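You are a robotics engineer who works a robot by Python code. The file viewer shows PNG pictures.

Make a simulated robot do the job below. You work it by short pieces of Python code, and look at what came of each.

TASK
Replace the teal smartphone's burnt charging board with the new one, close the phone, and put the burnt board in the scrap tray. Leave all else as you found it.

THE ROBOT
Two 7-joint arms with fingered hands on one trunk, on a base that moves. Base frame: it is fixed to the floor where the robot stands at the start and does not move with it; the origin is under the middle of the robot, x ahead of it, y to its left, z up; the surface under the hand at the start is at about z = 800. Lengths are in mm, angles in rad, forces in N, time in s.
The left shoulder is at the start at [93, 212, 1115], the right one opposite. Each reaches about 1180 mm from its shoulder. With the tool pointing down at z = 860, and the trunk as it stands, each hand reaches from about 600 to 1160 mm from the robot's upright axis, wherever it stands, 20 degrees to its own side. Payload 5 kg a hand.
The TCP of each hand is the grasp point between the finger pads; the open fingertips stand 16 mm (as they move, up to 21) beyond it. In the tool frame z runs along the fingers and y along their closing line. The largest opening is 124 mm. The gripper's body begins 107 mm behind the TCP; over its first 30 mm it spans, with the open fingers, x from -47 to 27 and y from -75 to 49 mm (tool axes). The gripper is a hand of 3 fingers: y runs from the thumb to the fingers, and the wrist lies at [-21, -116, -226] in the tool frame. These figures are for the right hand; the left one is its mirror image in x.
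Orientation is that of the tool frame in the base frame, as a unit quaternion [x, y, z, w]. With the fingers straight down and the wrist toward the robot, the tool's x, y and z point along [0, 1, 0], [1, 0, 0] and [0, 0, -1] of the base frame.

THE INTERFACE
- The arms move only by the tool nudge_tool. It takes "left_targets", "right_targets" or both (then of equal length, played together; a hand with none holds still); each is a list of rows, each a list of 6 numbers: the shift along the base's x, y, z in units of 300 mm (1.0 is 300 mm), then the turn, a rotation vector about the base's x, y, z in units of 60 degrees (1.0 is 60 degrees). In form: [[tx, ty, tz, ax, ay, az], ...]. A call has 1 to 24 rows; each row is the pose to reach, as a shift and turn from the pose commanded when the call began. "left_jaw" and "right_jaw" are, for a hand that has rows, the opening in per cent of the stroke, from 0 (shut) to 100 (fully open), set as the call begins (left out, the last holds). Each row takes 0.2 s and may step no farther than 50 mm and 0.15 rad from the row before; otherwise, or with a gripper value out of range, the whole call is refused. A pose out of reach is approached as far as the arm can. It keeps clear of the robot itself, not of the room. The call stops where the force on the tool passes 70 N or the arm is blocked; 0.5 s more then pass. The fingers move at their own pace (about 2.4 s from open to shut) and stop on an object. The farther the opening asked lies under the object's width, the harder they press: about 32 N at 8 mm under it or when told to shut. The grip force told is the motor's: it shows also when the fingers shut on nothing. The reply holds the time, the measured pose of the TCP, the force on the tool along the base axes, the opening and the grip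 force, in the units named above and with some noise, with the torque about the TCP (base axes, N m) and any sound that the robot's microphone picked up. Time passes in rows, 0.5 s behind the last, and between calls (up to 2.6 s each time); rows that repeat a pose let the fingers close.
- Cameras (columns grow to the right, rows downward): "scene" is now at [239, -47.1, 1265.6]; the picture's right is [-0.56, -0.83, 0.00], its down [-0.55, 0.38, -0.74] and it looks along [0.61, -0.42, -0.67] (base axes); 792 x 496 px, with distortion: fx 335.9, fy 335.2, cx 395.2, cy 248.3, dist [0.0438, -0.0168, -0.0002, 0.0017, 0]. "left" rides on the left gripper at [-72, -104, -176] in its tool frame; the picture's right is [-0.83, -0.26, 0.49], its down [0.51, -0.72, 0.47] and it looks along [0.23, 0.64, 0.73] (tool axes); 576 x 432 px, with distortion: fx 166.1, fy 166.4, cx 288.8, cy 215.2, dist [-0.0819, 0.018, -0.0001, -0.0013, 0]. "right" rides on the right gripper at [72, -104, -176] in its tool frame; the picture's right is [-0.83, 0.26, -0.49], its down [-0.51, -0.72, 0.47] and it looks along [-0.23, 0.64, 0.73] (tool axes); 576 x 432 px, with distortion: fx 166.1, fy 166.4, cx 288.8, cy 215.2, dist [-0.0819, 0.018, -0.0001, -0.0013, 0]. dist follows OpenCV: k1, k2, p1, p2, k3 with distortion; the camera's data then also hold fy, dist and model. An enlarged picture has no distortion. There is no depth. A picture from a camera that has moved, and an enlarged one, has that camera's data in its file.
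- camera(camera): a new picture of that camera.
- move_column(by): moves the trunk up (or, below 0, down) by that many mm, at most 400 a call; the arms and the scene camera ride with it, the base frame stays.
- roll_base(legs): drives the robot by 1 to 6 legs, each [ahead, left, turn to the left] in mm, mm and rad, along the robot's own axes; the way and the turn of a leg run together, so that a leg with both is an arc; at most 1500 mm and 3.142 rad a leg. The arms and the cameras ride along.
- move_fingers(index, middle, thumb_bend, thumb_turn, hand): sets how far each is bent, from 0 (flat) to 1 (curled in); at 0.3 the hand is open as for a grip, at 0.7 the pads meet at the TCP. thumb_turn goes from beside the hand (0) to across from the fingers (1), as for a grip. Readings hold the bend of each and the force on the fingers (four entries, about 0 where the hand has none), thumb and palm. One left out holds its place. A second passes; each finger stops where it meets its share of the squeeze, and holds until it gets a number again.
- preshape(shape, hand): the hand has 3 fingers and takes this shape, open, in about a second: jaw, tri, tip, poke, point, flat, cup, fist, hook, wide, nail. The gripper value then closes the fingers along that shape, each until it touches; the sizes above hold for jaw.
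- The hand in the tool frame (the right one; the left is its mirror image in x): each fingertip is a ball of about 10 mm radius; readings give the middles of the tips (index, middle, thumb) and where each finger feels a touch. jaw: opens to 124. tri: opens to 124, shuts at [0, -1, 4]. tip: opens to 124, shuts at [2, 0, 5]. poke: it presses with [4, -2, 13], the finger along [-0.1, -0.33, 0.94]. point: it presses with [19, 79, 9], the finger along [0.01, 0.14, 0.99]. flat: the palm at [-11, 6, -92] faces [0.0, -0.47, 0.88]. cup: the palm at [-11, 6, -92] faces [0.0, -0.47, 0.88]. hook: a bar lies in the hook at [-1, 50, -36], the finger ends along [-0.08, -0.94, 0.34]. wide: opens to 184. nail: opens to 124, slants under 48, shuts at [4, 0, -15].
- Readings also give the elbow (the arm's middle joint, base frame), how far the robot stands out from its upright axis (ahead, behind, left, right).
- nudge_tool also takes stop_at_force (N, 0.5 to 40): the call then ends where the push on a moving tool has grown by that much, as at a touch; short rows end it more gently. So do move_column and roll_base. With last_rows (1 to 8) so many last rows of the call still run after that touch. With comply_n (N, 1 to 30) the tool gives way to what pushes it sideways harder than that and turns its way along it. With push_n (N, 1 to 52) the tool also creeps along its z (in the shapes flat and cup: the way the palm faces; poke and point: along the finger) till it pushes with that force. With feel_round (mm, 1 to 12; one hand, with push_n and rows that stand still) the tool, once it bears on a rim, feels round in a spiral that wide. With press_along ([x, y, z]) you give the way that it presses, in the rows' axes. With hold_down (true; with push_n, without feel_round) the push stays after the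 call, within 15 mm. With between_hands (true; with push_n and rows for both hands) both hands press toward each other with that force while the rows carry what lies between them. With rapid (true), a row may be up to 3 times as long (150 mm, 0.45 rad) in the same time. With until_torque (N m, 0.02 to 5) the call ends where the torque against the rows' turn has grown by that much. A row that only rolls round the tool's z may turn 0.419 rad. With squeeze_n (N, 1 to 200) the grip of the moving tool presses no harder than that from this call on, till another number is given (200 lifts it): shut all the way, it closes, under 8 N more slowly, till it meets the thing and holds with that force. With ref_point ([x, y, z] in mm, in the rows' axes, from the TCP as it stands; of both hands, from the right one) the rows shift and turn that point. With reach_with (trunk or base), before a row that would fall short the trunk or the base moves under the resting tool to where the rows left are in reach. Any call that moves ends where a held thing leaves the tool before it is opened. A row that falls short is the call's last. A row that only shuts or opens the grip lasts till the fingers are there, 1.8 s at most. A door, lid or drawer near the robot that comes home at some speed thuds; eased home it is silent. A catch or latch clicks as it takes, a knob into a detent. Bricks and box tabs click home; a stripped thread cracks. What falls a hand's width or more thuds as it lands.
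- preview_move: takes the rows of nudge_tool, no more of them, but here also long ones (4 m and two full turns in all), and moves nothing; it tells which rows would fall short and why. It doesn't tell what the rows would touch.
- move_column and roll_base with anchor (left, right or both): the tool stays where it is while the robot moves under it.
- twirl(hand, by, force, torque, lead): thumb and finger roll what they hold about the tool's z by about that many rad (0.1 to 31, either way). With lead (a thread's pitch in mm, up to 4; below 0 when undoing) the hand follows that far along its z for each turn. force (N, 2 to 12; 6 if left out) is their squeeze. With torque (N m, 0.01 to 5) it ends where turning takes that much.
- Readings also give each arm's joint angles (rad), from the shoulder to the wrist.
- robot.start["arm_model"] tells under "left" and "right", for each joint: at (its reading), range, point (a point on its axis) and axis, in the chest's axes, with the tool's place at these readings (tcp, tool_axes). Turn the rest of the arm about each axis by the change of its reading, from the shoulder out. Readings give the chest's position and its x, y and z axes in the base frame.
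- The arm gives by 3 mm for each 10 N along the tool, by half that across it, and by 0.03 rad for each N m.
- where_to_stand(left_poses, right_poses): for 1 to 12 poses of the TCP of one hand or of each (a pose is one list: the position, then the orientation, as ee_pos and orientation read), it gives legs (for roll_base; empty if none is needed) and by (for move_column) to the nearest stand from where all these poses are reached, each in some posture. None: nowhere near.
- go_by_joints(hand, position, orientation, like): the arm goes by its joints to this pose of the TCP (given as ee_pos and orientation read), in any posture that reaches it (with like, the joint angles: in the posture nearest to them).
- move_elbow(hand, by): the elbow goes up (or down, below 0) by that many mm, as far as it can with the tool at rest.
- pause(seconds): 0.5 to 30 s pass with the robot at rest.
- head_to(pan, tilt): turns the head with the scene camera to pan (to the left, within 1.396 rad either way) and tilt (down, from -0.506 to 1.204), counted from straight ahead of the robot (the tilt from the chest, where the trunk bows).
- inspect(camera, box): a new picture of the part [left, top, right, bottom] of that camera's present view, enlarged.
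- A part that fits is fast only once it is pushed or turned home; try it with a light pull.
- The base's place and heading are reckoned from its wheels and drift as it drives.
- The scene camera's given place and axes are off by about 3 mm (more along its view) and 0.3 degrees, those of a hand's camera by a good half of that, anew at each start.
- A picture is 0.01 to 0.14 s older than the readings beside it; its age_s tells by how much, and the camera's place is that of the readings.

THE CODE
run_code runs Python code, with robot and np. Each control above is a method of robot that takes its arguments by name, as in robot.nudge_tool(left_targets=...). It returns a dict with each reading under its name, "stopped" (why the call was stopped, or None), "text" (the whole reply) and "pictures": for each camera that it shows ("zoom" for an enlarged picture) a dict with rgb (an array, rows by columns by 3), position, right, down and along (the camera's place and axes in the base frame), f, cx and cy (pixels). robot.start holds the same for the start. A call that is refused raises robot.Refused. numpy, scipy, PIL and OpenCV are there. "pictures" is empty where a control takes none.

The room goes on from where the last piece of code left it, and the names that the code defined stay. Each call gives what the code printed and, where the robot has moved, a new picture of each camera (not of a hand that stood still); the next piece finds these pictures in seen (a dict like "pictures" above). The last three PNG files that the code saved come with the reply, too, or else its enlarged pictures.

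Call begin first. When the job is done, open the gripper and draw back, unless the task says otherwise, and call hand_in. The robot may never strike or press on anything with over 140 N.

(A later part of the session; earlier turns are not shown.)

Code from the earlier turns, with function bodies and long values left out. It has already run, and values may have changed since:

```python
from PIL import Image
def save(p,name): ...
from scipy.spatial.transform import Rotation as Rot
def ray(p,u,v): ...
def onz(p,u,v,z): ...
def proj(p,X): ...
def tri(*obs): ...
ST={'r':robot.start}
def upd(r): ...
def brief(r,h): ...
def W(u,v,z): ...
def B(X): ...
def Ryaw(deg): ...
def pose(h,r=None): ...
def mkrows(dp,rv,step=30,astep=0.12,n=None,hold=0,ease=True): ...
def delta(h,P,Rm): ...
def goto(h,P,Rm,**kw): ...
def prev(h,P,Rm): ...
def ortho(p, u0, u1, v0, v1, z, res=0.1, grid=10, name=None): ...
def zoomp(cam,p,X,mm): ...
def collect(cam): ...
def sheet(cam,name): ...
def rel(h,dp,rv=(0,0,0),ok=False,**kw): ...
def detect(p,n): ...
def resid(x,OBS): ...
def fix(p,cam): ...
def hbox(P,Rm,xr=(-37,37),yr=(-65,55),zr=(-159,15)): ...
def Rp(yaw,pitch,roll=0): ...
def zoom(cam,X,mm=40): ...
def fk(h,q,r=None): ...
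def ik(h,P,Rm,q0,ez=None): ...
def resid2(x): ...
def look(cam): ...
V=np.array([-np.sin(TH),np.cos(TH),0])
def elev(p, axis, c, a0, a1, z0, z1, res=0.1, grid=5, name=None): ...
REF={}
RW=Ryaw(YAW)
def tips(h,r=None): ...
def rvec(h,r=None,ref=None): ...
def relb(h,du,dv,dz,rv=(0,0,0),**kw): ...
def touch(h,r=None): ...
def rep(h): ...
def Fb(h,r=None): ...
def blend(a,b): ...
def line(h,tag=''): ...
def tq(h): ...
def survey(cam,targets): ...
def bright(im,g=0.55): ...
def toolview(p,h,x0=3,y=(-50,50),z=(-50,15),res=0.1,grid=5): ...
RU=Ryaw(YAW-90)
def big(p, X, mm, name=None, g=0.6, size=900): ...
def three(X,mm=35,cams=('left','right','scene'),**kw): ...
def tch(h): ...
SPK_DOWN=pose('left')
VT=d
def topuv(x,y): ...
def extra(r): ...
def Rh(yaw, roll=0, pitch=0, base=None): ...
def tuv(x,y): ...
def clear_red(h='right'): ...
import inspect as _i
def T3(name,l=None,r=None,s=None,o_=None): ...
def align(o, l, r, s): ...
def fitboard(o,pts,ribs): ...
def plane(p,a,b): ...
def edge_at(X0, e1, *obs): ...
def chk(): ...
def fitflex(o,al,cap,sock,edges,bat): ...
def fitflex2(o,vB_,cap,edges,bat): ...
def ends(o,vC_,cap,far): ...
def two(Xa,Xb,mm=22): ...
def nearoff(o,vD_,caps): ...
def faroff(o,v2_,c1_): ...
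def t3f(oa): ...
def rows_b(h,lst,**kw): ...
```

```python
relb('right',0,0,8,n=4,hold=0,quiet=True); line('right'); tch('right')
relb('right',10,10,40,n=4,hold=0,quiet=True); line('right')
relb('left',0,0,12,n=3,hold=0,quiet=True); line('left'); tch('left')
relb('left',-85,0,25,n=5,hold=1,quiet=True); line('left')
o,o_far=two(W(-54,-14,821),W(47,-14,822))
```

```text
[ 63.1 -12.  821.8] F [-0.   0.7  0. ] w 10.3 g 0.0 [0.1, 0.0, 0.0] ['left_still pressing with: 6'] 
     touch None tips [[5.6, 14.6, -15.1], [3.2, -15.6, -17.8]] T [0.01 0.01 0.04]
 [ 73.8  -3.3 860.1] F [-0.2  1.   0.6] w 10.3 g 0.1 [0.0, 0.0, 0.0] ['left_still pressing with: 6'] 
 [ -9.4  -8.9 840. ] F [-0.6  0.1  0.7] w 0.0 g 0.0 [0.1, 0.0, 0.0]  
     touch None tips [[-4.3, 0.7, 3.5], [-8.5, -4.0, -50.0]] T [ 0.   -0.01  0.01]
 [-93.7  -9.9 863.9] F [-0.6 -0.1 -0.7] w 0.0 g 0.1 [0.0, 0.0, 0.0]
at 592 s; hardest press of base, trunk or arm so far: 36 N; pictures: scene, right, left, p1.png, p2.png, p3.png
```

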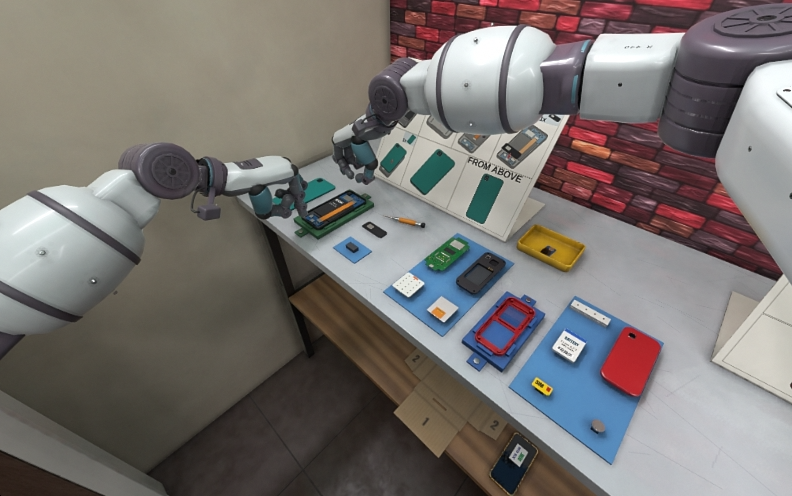

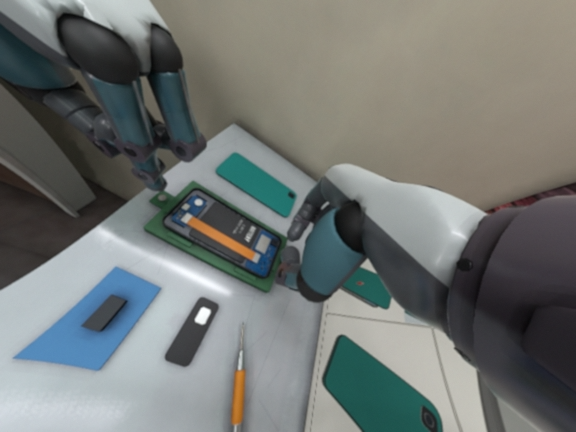

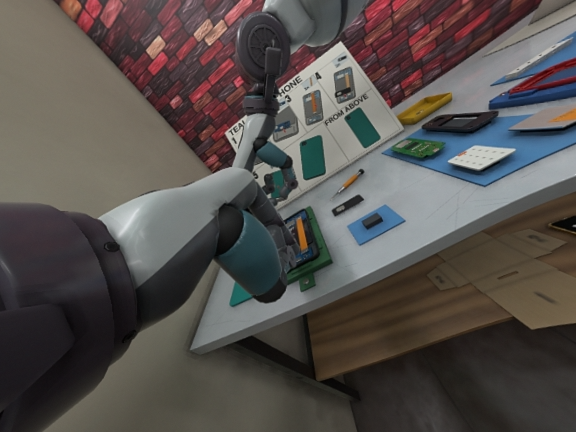

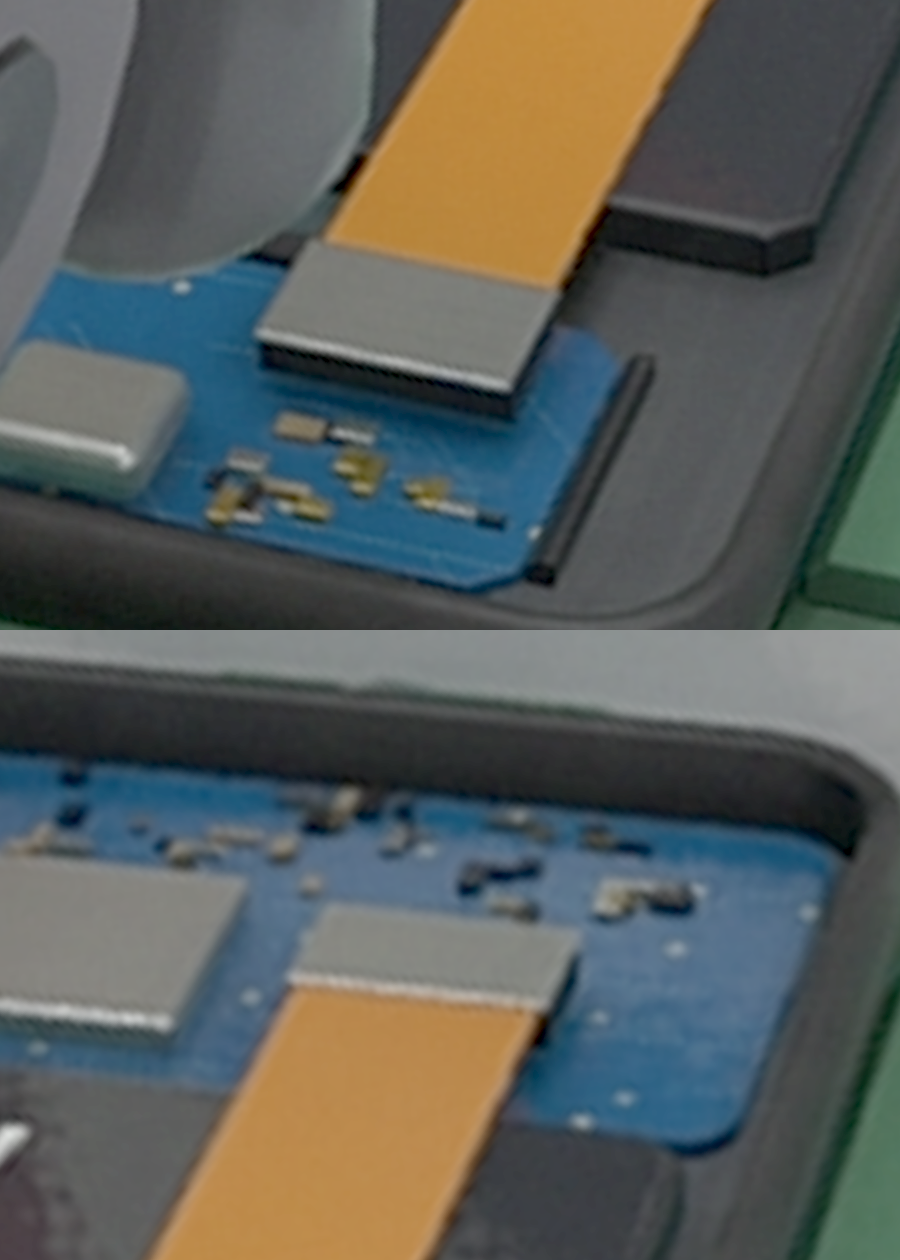

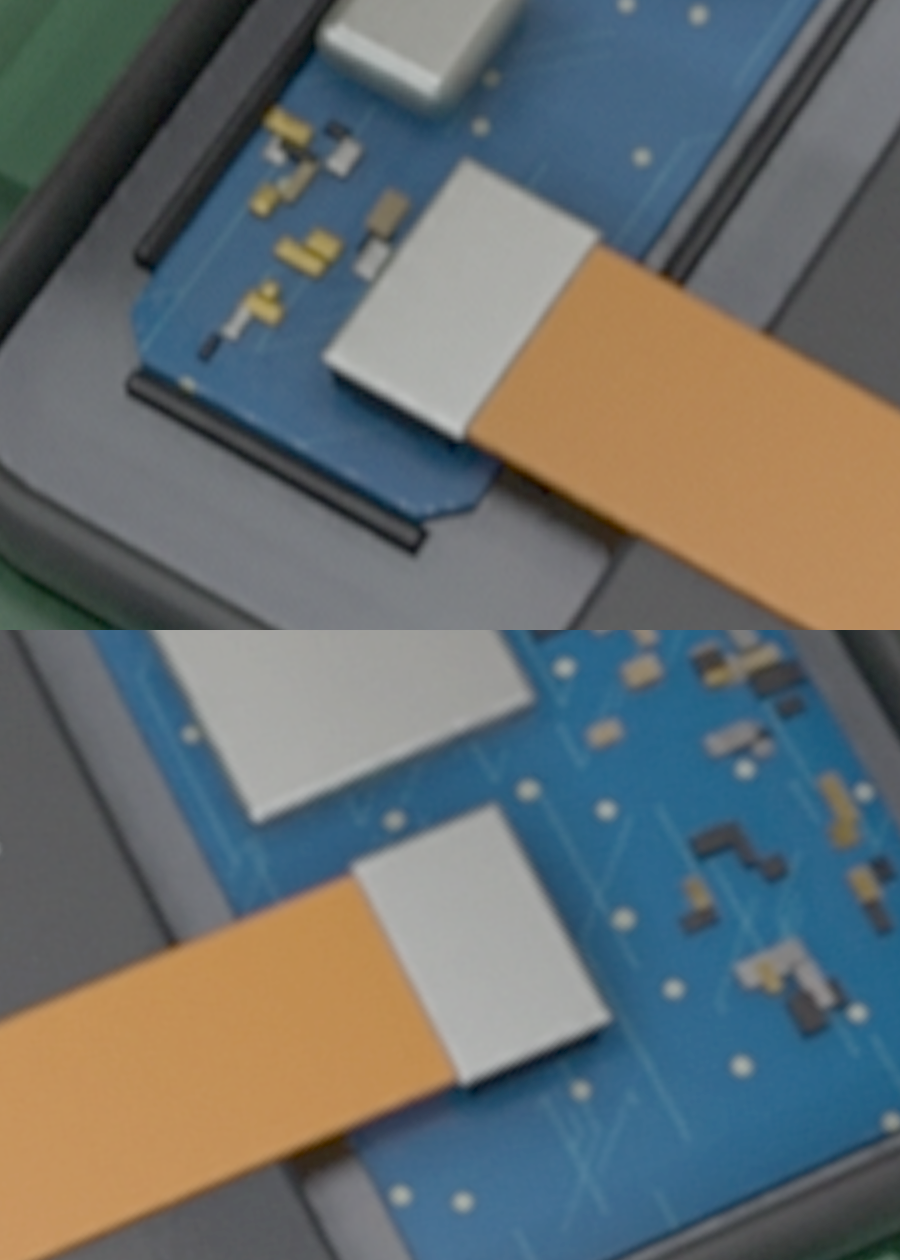

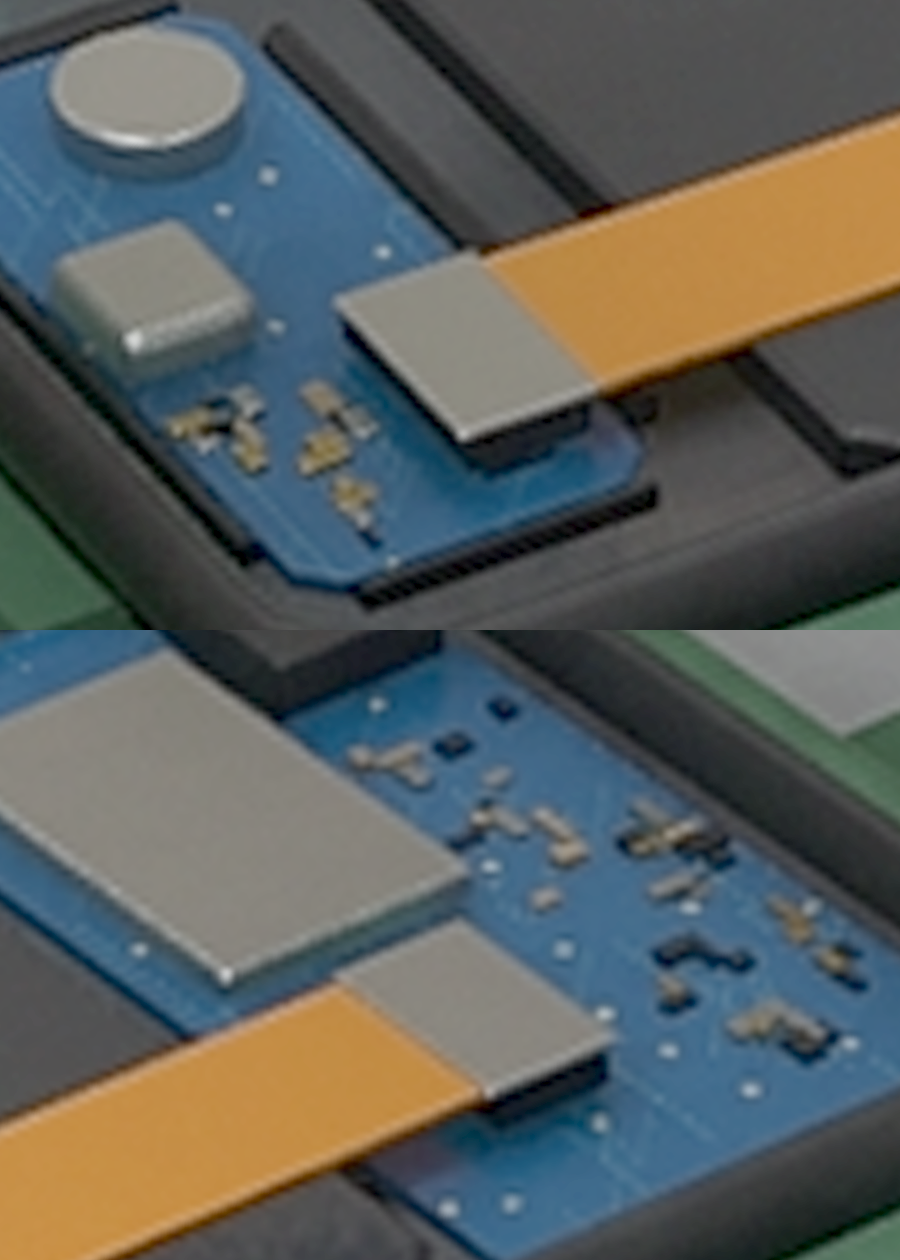

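```python
a=nearoff(o,((534,532),(188,384),(392,562)),[((254,330),(469,157),(332,299)),((314,240),(602,236),(472,249)),((562,290),(461,439),(604,388)),((513,389),(323,359),(463,439))])
b=faroff(o_far,((581,491),(401,566),(449,578)),((287,346),(353,237),(334,346)))
REF['flex_back']=(o,o_far)
for k in ('spk_front','spk_grip','spk_up','spk_down'):
    v=REF[k]; print(k,type(v),list(v.keys())[:8])
print(B(SPK_DOWN[0]) if isinstance(SPK_DOWN,tuple) else SPK_DOWN)
def getp(v): return v if 'rgb' in v else [x for kk,x in v.items() if kk.endswith('_raw') and x is not None]
ims=[]
for k,X in (('spk_front',W(-58,0,822)),('spk_grip',W(-58,0,822)),('spk_up',W(-58,0,830)),('spk_down',W(22,-110,805))):
    ps=getp(REF[k]); ps=ps if isinstance(ps,list) else [ps]
    row=[big(p,X,45,size=600)['rgb'] for p in ps]
    while len(row)<3: row.append(np.zeros_like(row[0]))
    ims.append(np.hstack(row[:3]))
Image.fromarray(np.vstack(ims[:2])).save('o1.png'); Image.fromarray(np.vstack(ims[2:])).save('o2.png')
z=zoom('right',W(22,-110,805),mm=50); ortho(z,-10,60,-150,-70,806,res=10,grid=10,name='o3.png');
```

```text
near offset [0.47 0.81 0.09]
far offset [ 0.19 -0.67  0.19]
spk_front <class 'dict'> ['position', 'right', 'down', 'along', 'f', 'cx', 'cy', 'age_s']
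spk_grip <class 'dict'> ['left_raw', 'left', 'right_raw', 'right', 'scene_raw', 'scene']
spk_up <class 'dict'> ['left_raw', 'left', 'right_raw', 'right', 'scene_raw', 'scene']
spk_down <class 'dict'> ['left_raw', 'left', 'right_raw', 'right', 'scene_raw', 'scene']
[  22.14 -106.47  797.4 ]
at 592 s; hardest press of base, trunk or arm so far: 36 N; pictures: o1.png, o2.png
```

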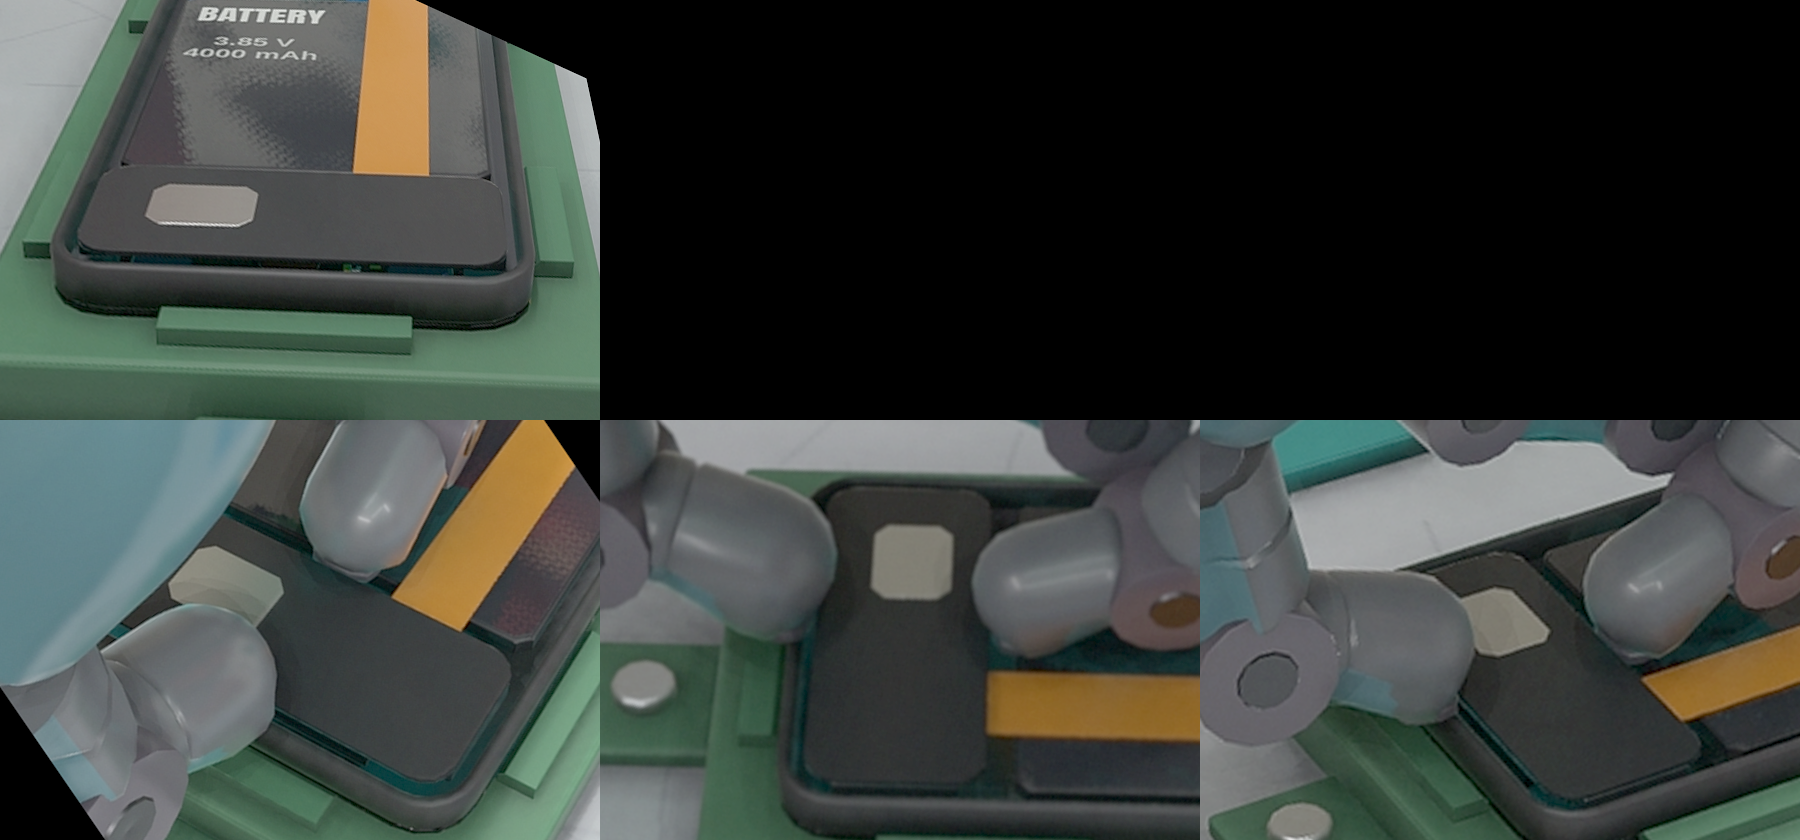

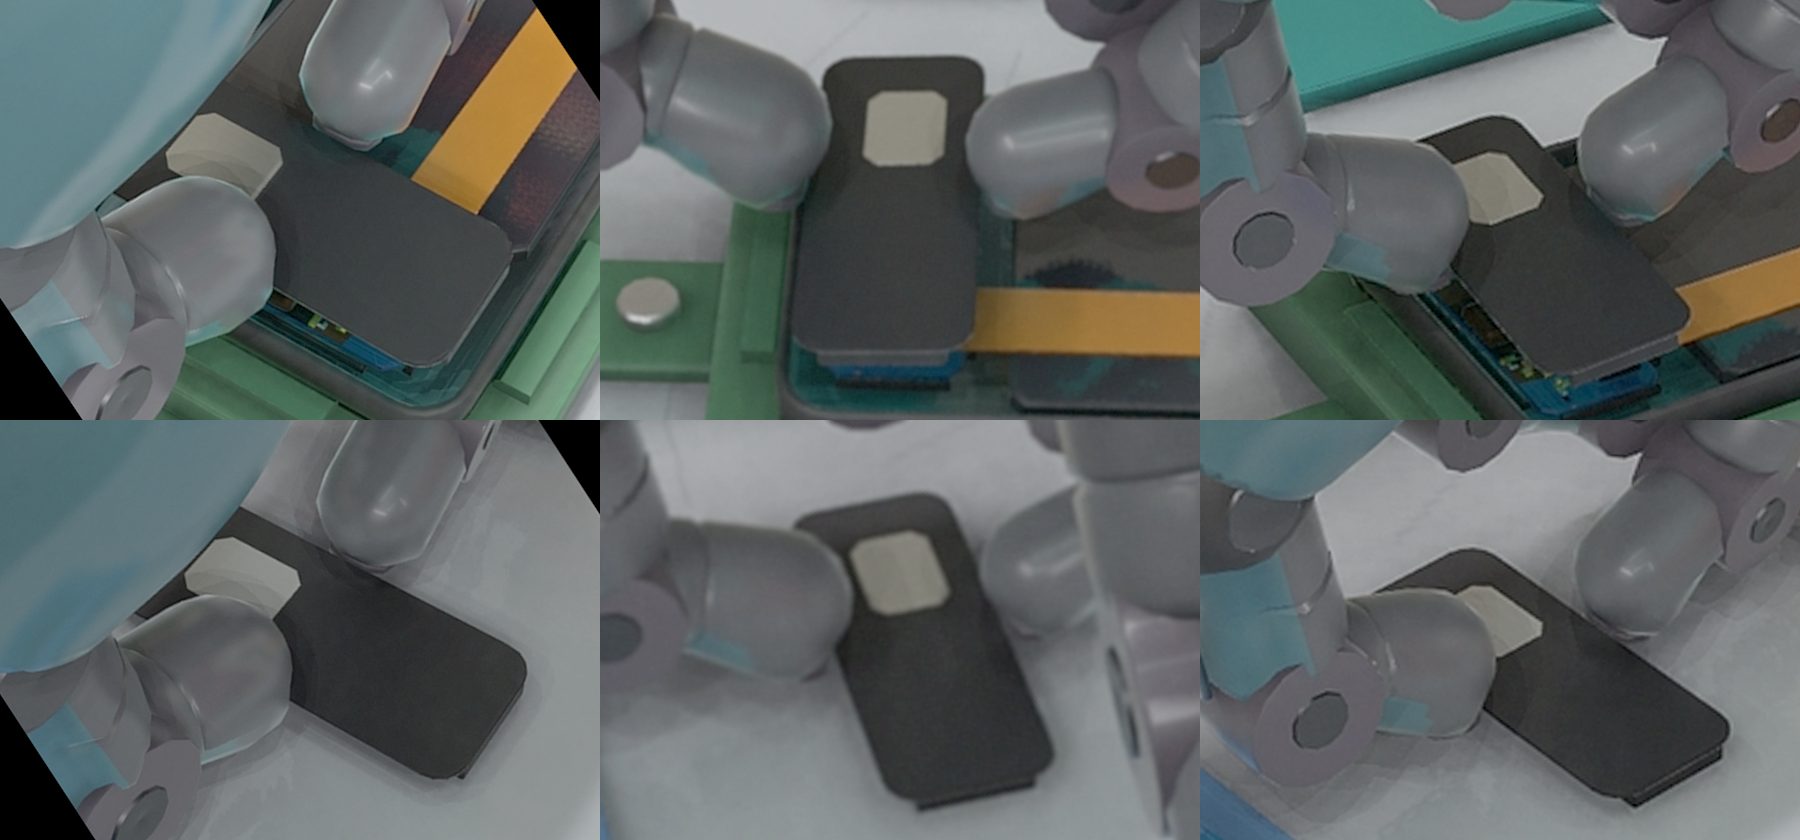

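```python
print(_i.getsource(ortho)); print(type(VT), list(VT.keys())[:10] if isinstance(VT,dict) else len(VT))
z=zoom('right',W(0,0,820),mm=85)
a=ortho(z,-80,80,-40,40,820.8,res=8,grid=10,name='o1.png')
b=ortho(REF['flex_left_top'],-80,80,-40,40,820.8,res=8,grid=10,name='o2.png')
z=zoom('right',W(22,-110,805),mm=50); ortho(z,-10,60,-150,-70,806,res=10,grid=10,name='o3.png');
```

```text
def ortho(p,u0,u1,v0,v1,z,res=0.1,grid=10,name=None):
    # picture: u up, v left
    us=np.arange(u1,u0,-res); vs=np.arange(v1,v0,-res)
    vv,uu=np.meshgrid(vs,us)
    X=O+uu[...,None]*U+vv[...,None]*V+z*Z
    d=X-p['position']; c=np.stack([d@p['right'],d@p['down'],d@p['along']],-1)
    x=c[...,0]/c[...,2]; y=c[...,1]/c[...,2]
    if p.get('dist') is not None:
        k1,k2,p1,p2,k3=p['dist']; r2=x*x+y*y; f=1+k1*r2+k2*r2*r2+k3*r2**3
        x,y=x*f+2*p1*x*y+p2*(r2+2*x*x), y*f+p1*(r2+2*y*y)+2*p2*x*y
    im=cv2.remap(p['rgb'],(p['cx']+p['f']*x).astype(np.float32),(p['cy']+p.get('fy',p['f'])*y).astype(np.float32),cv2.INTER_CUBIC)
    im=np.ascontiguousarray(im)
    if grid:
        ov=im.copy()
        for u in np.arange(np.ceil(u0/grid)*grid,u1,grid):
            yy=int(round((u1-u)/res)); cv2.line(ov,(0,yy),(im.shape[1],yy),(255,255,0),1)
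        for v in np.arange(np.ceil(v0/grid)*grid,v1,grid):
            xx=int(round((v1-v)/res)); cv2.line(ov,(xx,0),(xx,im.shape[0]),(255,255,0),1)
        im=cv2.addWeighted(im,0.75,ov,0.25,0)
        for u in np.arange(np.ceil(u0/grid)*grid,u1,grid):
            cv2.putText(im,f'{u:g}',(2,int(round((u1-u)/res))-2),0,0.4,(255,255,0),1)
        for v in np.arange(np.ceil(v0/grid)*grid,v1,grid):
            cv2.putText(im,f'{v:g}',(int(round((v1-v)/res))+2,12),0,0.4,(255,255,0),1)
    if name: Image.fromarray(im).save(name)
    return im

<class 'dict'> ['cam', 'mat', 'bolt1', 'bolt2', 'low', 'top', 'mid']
at 592 s; hardest press of base, trunk or arm so far: 36 N; pictures: o1.png, o2.png
```

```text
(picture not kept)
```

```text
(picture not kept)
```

```python
z=zoom('right',W(0,0,820),mm=85)
a=bright(ortho(z,-80,80,-42,42,820.8,res=0.14,grid=10),0.7)
b=bright(ortho(REF['flex_left_top'],-80,80,-42,42,820.8,res=0.14,grid=10),0.7)
Image.fromarray(np.hstack([b,a])).save('o1.png')
z=zoom('right',W(22,-110,805),mm=50); ortho(z,-10,60,-150,-70,806,res=0.1,grid=10,name='o2.png');
```

```text
at 592 s; hardest press of base, trunk or arm so far: 36 N; pictures: o1.png, o2.png
```

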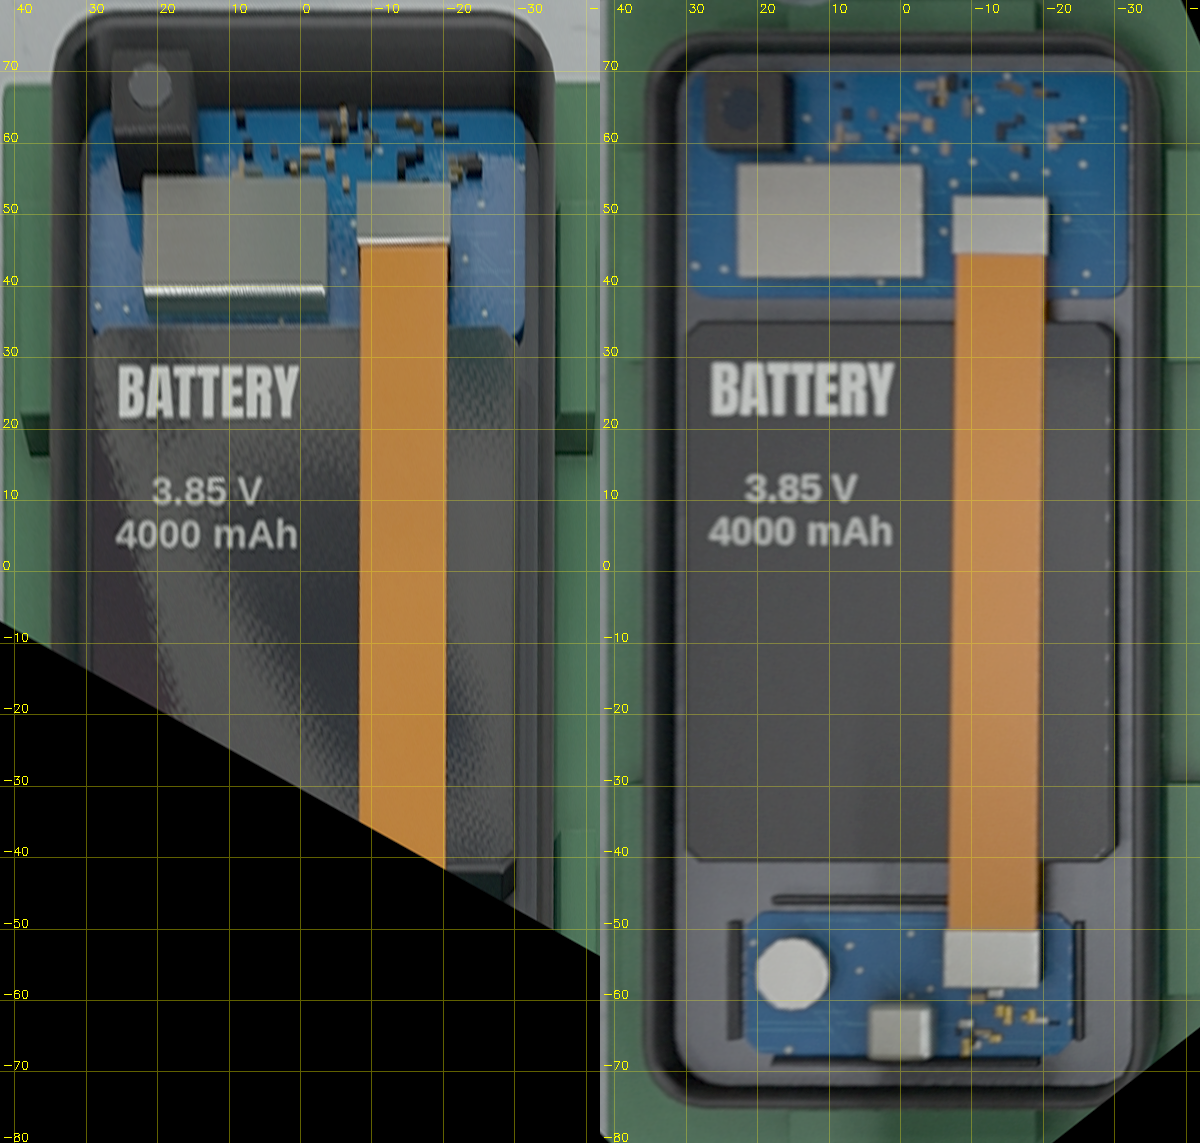

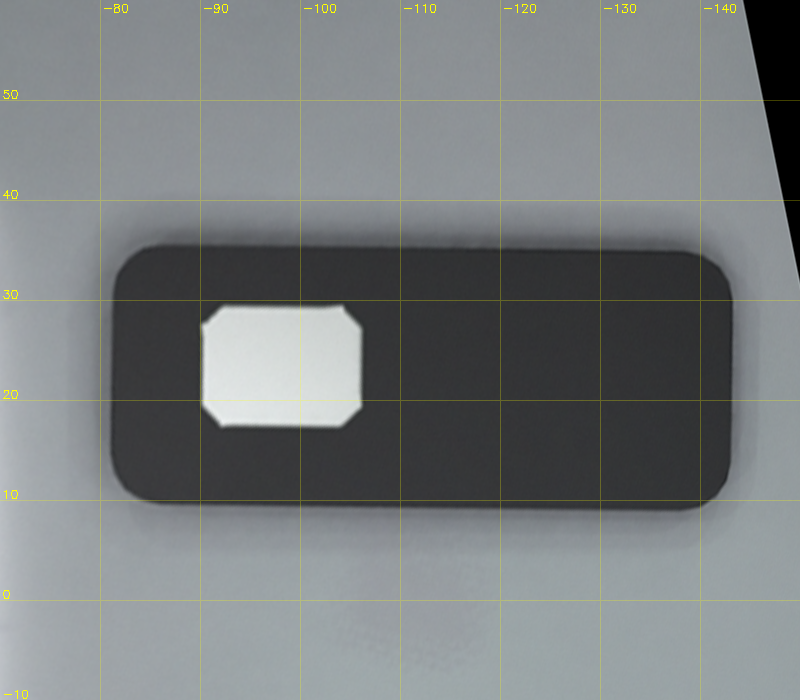

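```python
goto('right',W(112,60,885),RW,step=20,hold=0,quiet=True); line('right')
relb('left',0,0,15,n=2,quiet=True)
upd(robot.preshape(shape='nail',hand='left'))
RS=Rot.from_euler('z',-0.5,degrees=True).as_matrix()@RU
prev('left',W(22.3,-106,830),RS)
goto('left',W(-30,-70,870),RS,step=18,astep=0.08,hold=0,jaw=22,quiet=True); line('left')
goto('left',W(22.3,-106,835),RS,step=15,hold=0,quiet=True); line('left')
goto('left',W(22.3,-106,808),RS,step=9,hold=1,quiet=True); line('left'); tch('left'); print(ST['r']['left_joint angles'],B(ST['r']['left_elbow']))
o=three(W(22,-112,806),40)
```

```text
[112.4  61.1 885.8] F [0.4 0.1 0.2] w 10.3 g 0.1 [0.0, 0.0, 0.0]  
every row is in reach
left fingertips at the last pose, as now bent (base frame): [[765.0, -237.0, 827.0], [737.0, -166.0, 886.0], [690.0, -115.0, 828.0]]
 [-31.2 -72.1 870.4] F [-0.  -0.6  0.9] w 50.9 g 0.2 [0.0, 0.0, 0.0]  
 [  21.9 -104.6  835.2] F [-0.4 -0.2  0. ] w 26.6 g 0.2 [0.1, 0.0, 0.0]  
 [  22.3 -104.8  805.9] F [0.9 0.6 0.3] w 26.9 g 0.1 [0.1, 0.1, 0.0]  
     touch None tips [[-4.8, 22.3, -14.2], [-2.7, -24.7, -17.6]] T [-0.04 -0.01  0.01]
[1.751, 0.344, -1.161, 1.45, 1.173, -1.121, -0.037] [-527.4  -128.93  960.9 ]
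at 599 s; hardest press of base, trunk or arm so far: 36 N; pictures: scene, right, left, o1.png, o2.png, o3.png
```

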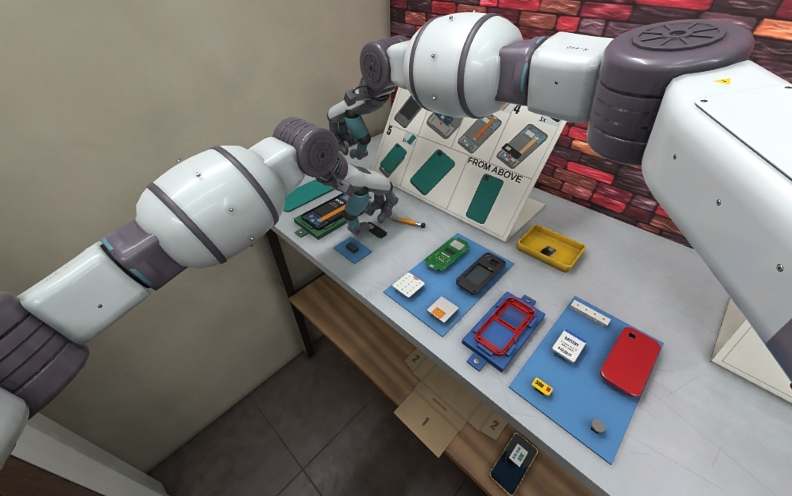

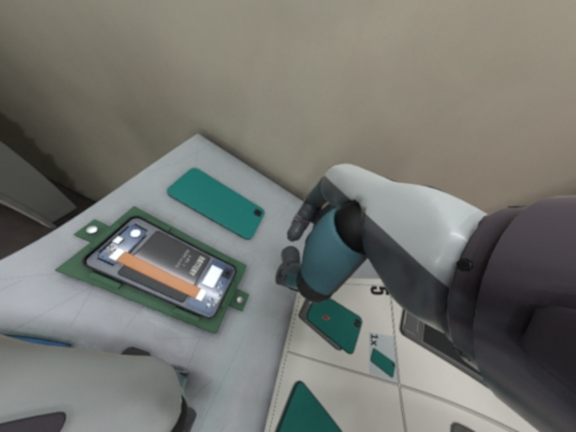

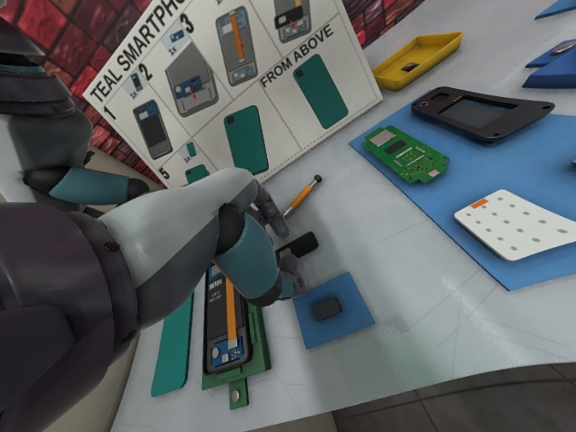

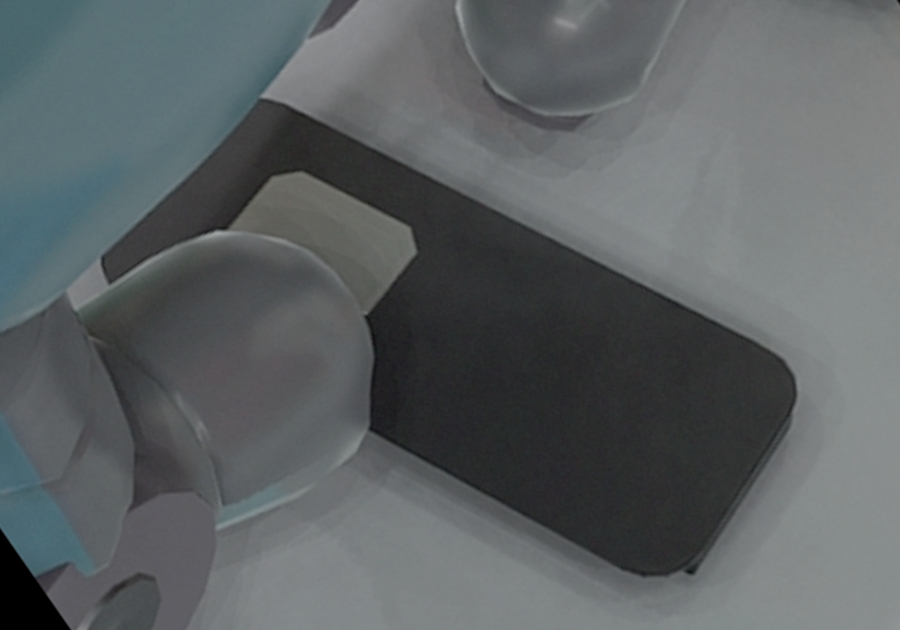

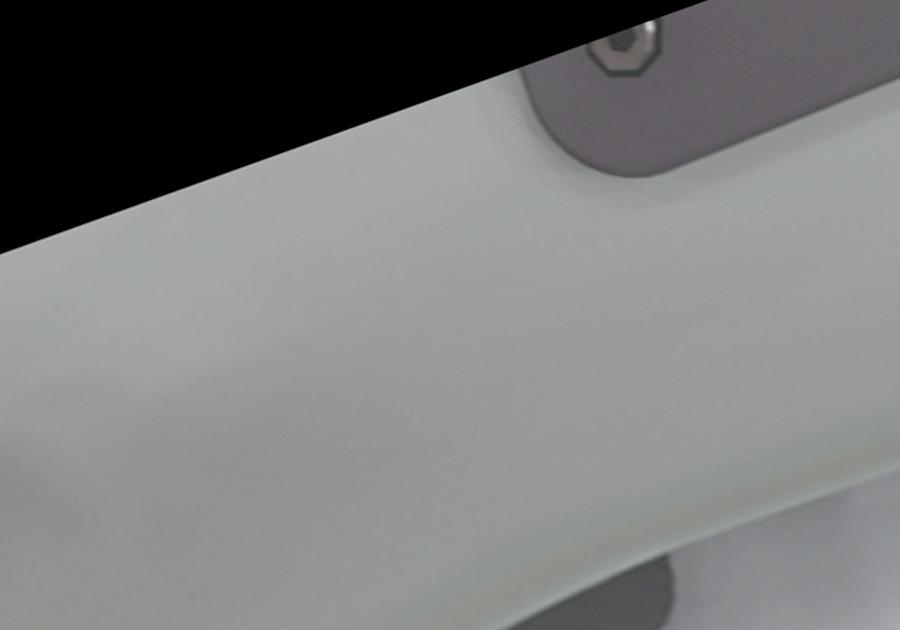

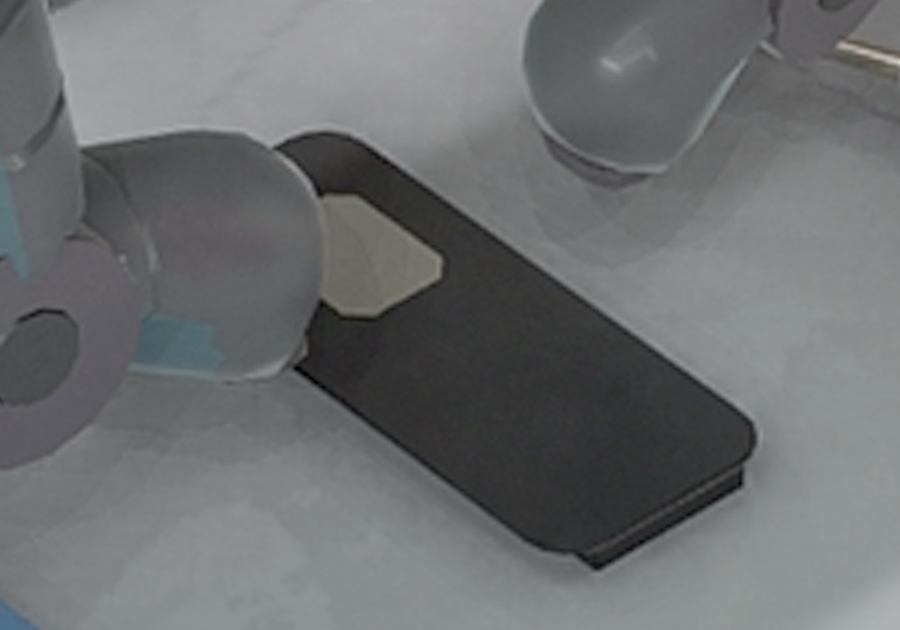

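```python
def align2(o,pts):
    # pts: {cam:(x,y)}; first camera stays; the others are shifted so that the rays meet
    cs=list(pts); X,e=tri((o[cs[0]],*pts[cs[0]]),(o[cs[1]],*pts[cs[1]])); oo={}
    for c in cs:
        q=dict(o[c]); Oc,dc=ray(q,*pts[c]); q['position']=Oc+((X-Oc)-dc*((X-Oc)@dc)); oo[c]=q
    return oo
oa=align2(o,{'left':(417,250),'scene':(443,275)}); K=dict(o_=oa)
p1=T3('patch',(417,250),None,(443,275),**K); p2=T3('patch2',(411,227),None,(440,257),**K); p3=T3('patch3',(303,171),None,(357,194),**K)
nl=T3('index nail corner',(570,129),None,(615,186),**K)
zt=p1[2]-0.2
for nm,px in (('far edge',(450,186)),('far edge',(750,340)),('near edge',(380,436)),('near edge',(610,565)),('end',(790,415)),('end',(700,550))): print(nm,B(onz(oa['left'],*px,zt)).round(1))
o_,d_=ray(oa['scene'],305,352); t_=(V@(W(0,nl[1],0)-o_))/(V@d_); print('thumb nail at same v',B(o_+t_*d_).round(1))
print(line('left'))
# earlier grip: the patch corner in the tool frame, seen by the left camera
for k in ('spk_up','spk_down'):
    v=REF[k]; Image.fromarray(np.hstack([v['left']['rgb'],v['right']['rgb']])).save(f'{k}.png')
```

```text
patch [ 38.77 -98.8  787.83] [0.0, 0.0]
patch2 [ 40.5  -96.79 787.98] [0.25, 0.25]
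patch3 [ 42.27 -82.7  785.96] [0.05, 0.05]
index nail corner [  53.49 -107.03  796.01] [0.72, 0.72]
far edge [ 47.5 -97.3 787.6]
far edge [  46.8 -132.1  787.6]
near edge [  18.6 -107.3  787.6]
near edge [  18.  -132.8  787.6]
end [  41.2 -139.4  787.6]
end [  23.8 -139.1  787.6]
thumb nail at same v [  14.7 -107.   797. ]
 [  22.3 -104.8  805.9] F [0.9 0.6 0.3] w 26.9 g 0.1 [0.1, 0.1, 0.0]  
None
at 599 s; hardest press of base, trunk or arm so far: 36 N; pictures: spk_up.png, spk_down.png
```

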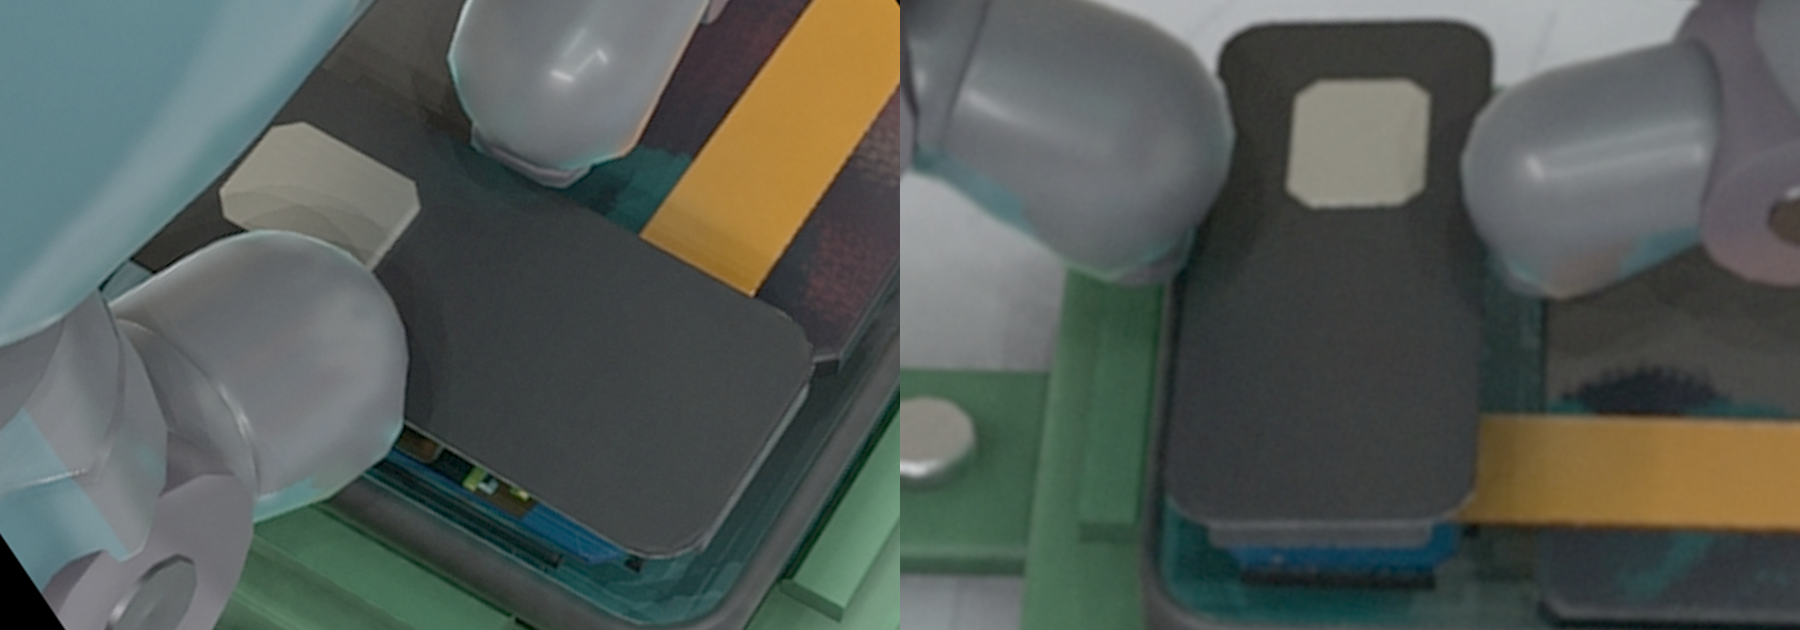

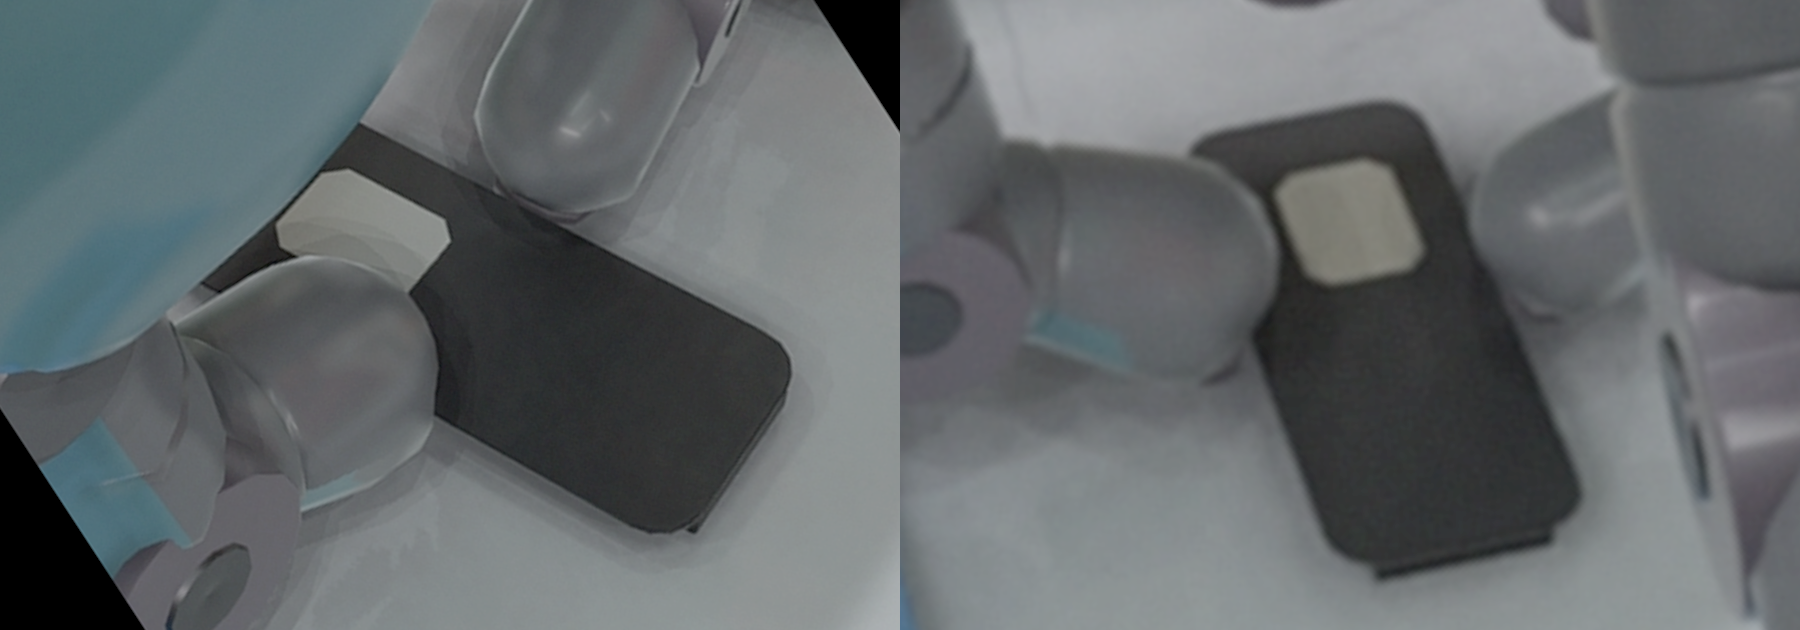

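```python
for P_ in (W(158,20,930),W(158,-245,930),W(100,-248,842)): prev('right',P_,RW)
goto('right',W(158,20,930),RW,step=25,hold=0,quiet=True); line('right')
goto('right',W(158,-245,930),RW,step=30,hold=0,quiet=True); line('right')
goto('right',W(100,-248,845),RW,step=22,hold=1,quiet=True); line('right'); line('left'); print(ST['r']['right_joint angles'])
o=three(W(22,-112,806),40)
```

```text
every row is in reach
right fingertips at the last pose, as now bent (base frame): [[915.0, -212.0, 945.0], [908.0, -238.0, 987.0], [890.0, -230.0, 947.0]]
every row is in reach
right fingertips at the last pose, as now bent (base frame): [[691.0, -353.0, 945.0], [684.0, -379.0, 987.0], [666.0, -371.0, 947.0]]
every row is in reach
right fingertips at the last pose, as now bent (base frame): [[658.0, -305.0, 857.0], [650.0, -331.0, 899.0], [632.0, -324.0, 859.0]]
 [156.8  18.6 931.6] F [-0.3 -0.4  0.6] w 10.3 g 0.0 [0.1, 0.0, 0.0]  
 [ 160.  -244.2  928.9] F [-0.5  0.9 -0.3] w 10.3 g 0.1 [0.0, 0.0, 0.0]  
 [  96.8 -248.1  845. ] F [ 0.3 -0.9  0.5] w 10.3 g 0.3 [0.0, 0.0, 0.1]  
 [  22.4 -106.8  808.4] F [ 0.5 -0.3 -0.7] w 26.9 g 0.1 [0.0, 0.1, 0.0]  
[2.236, 1.1, -1.817, 1.915, 1.328, -0.777, 0.361]
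at 605 s; hardest press of base, trunk or arm so far: 36 N; pictures: scene, right, o1.png, o2.png, o3.png
```

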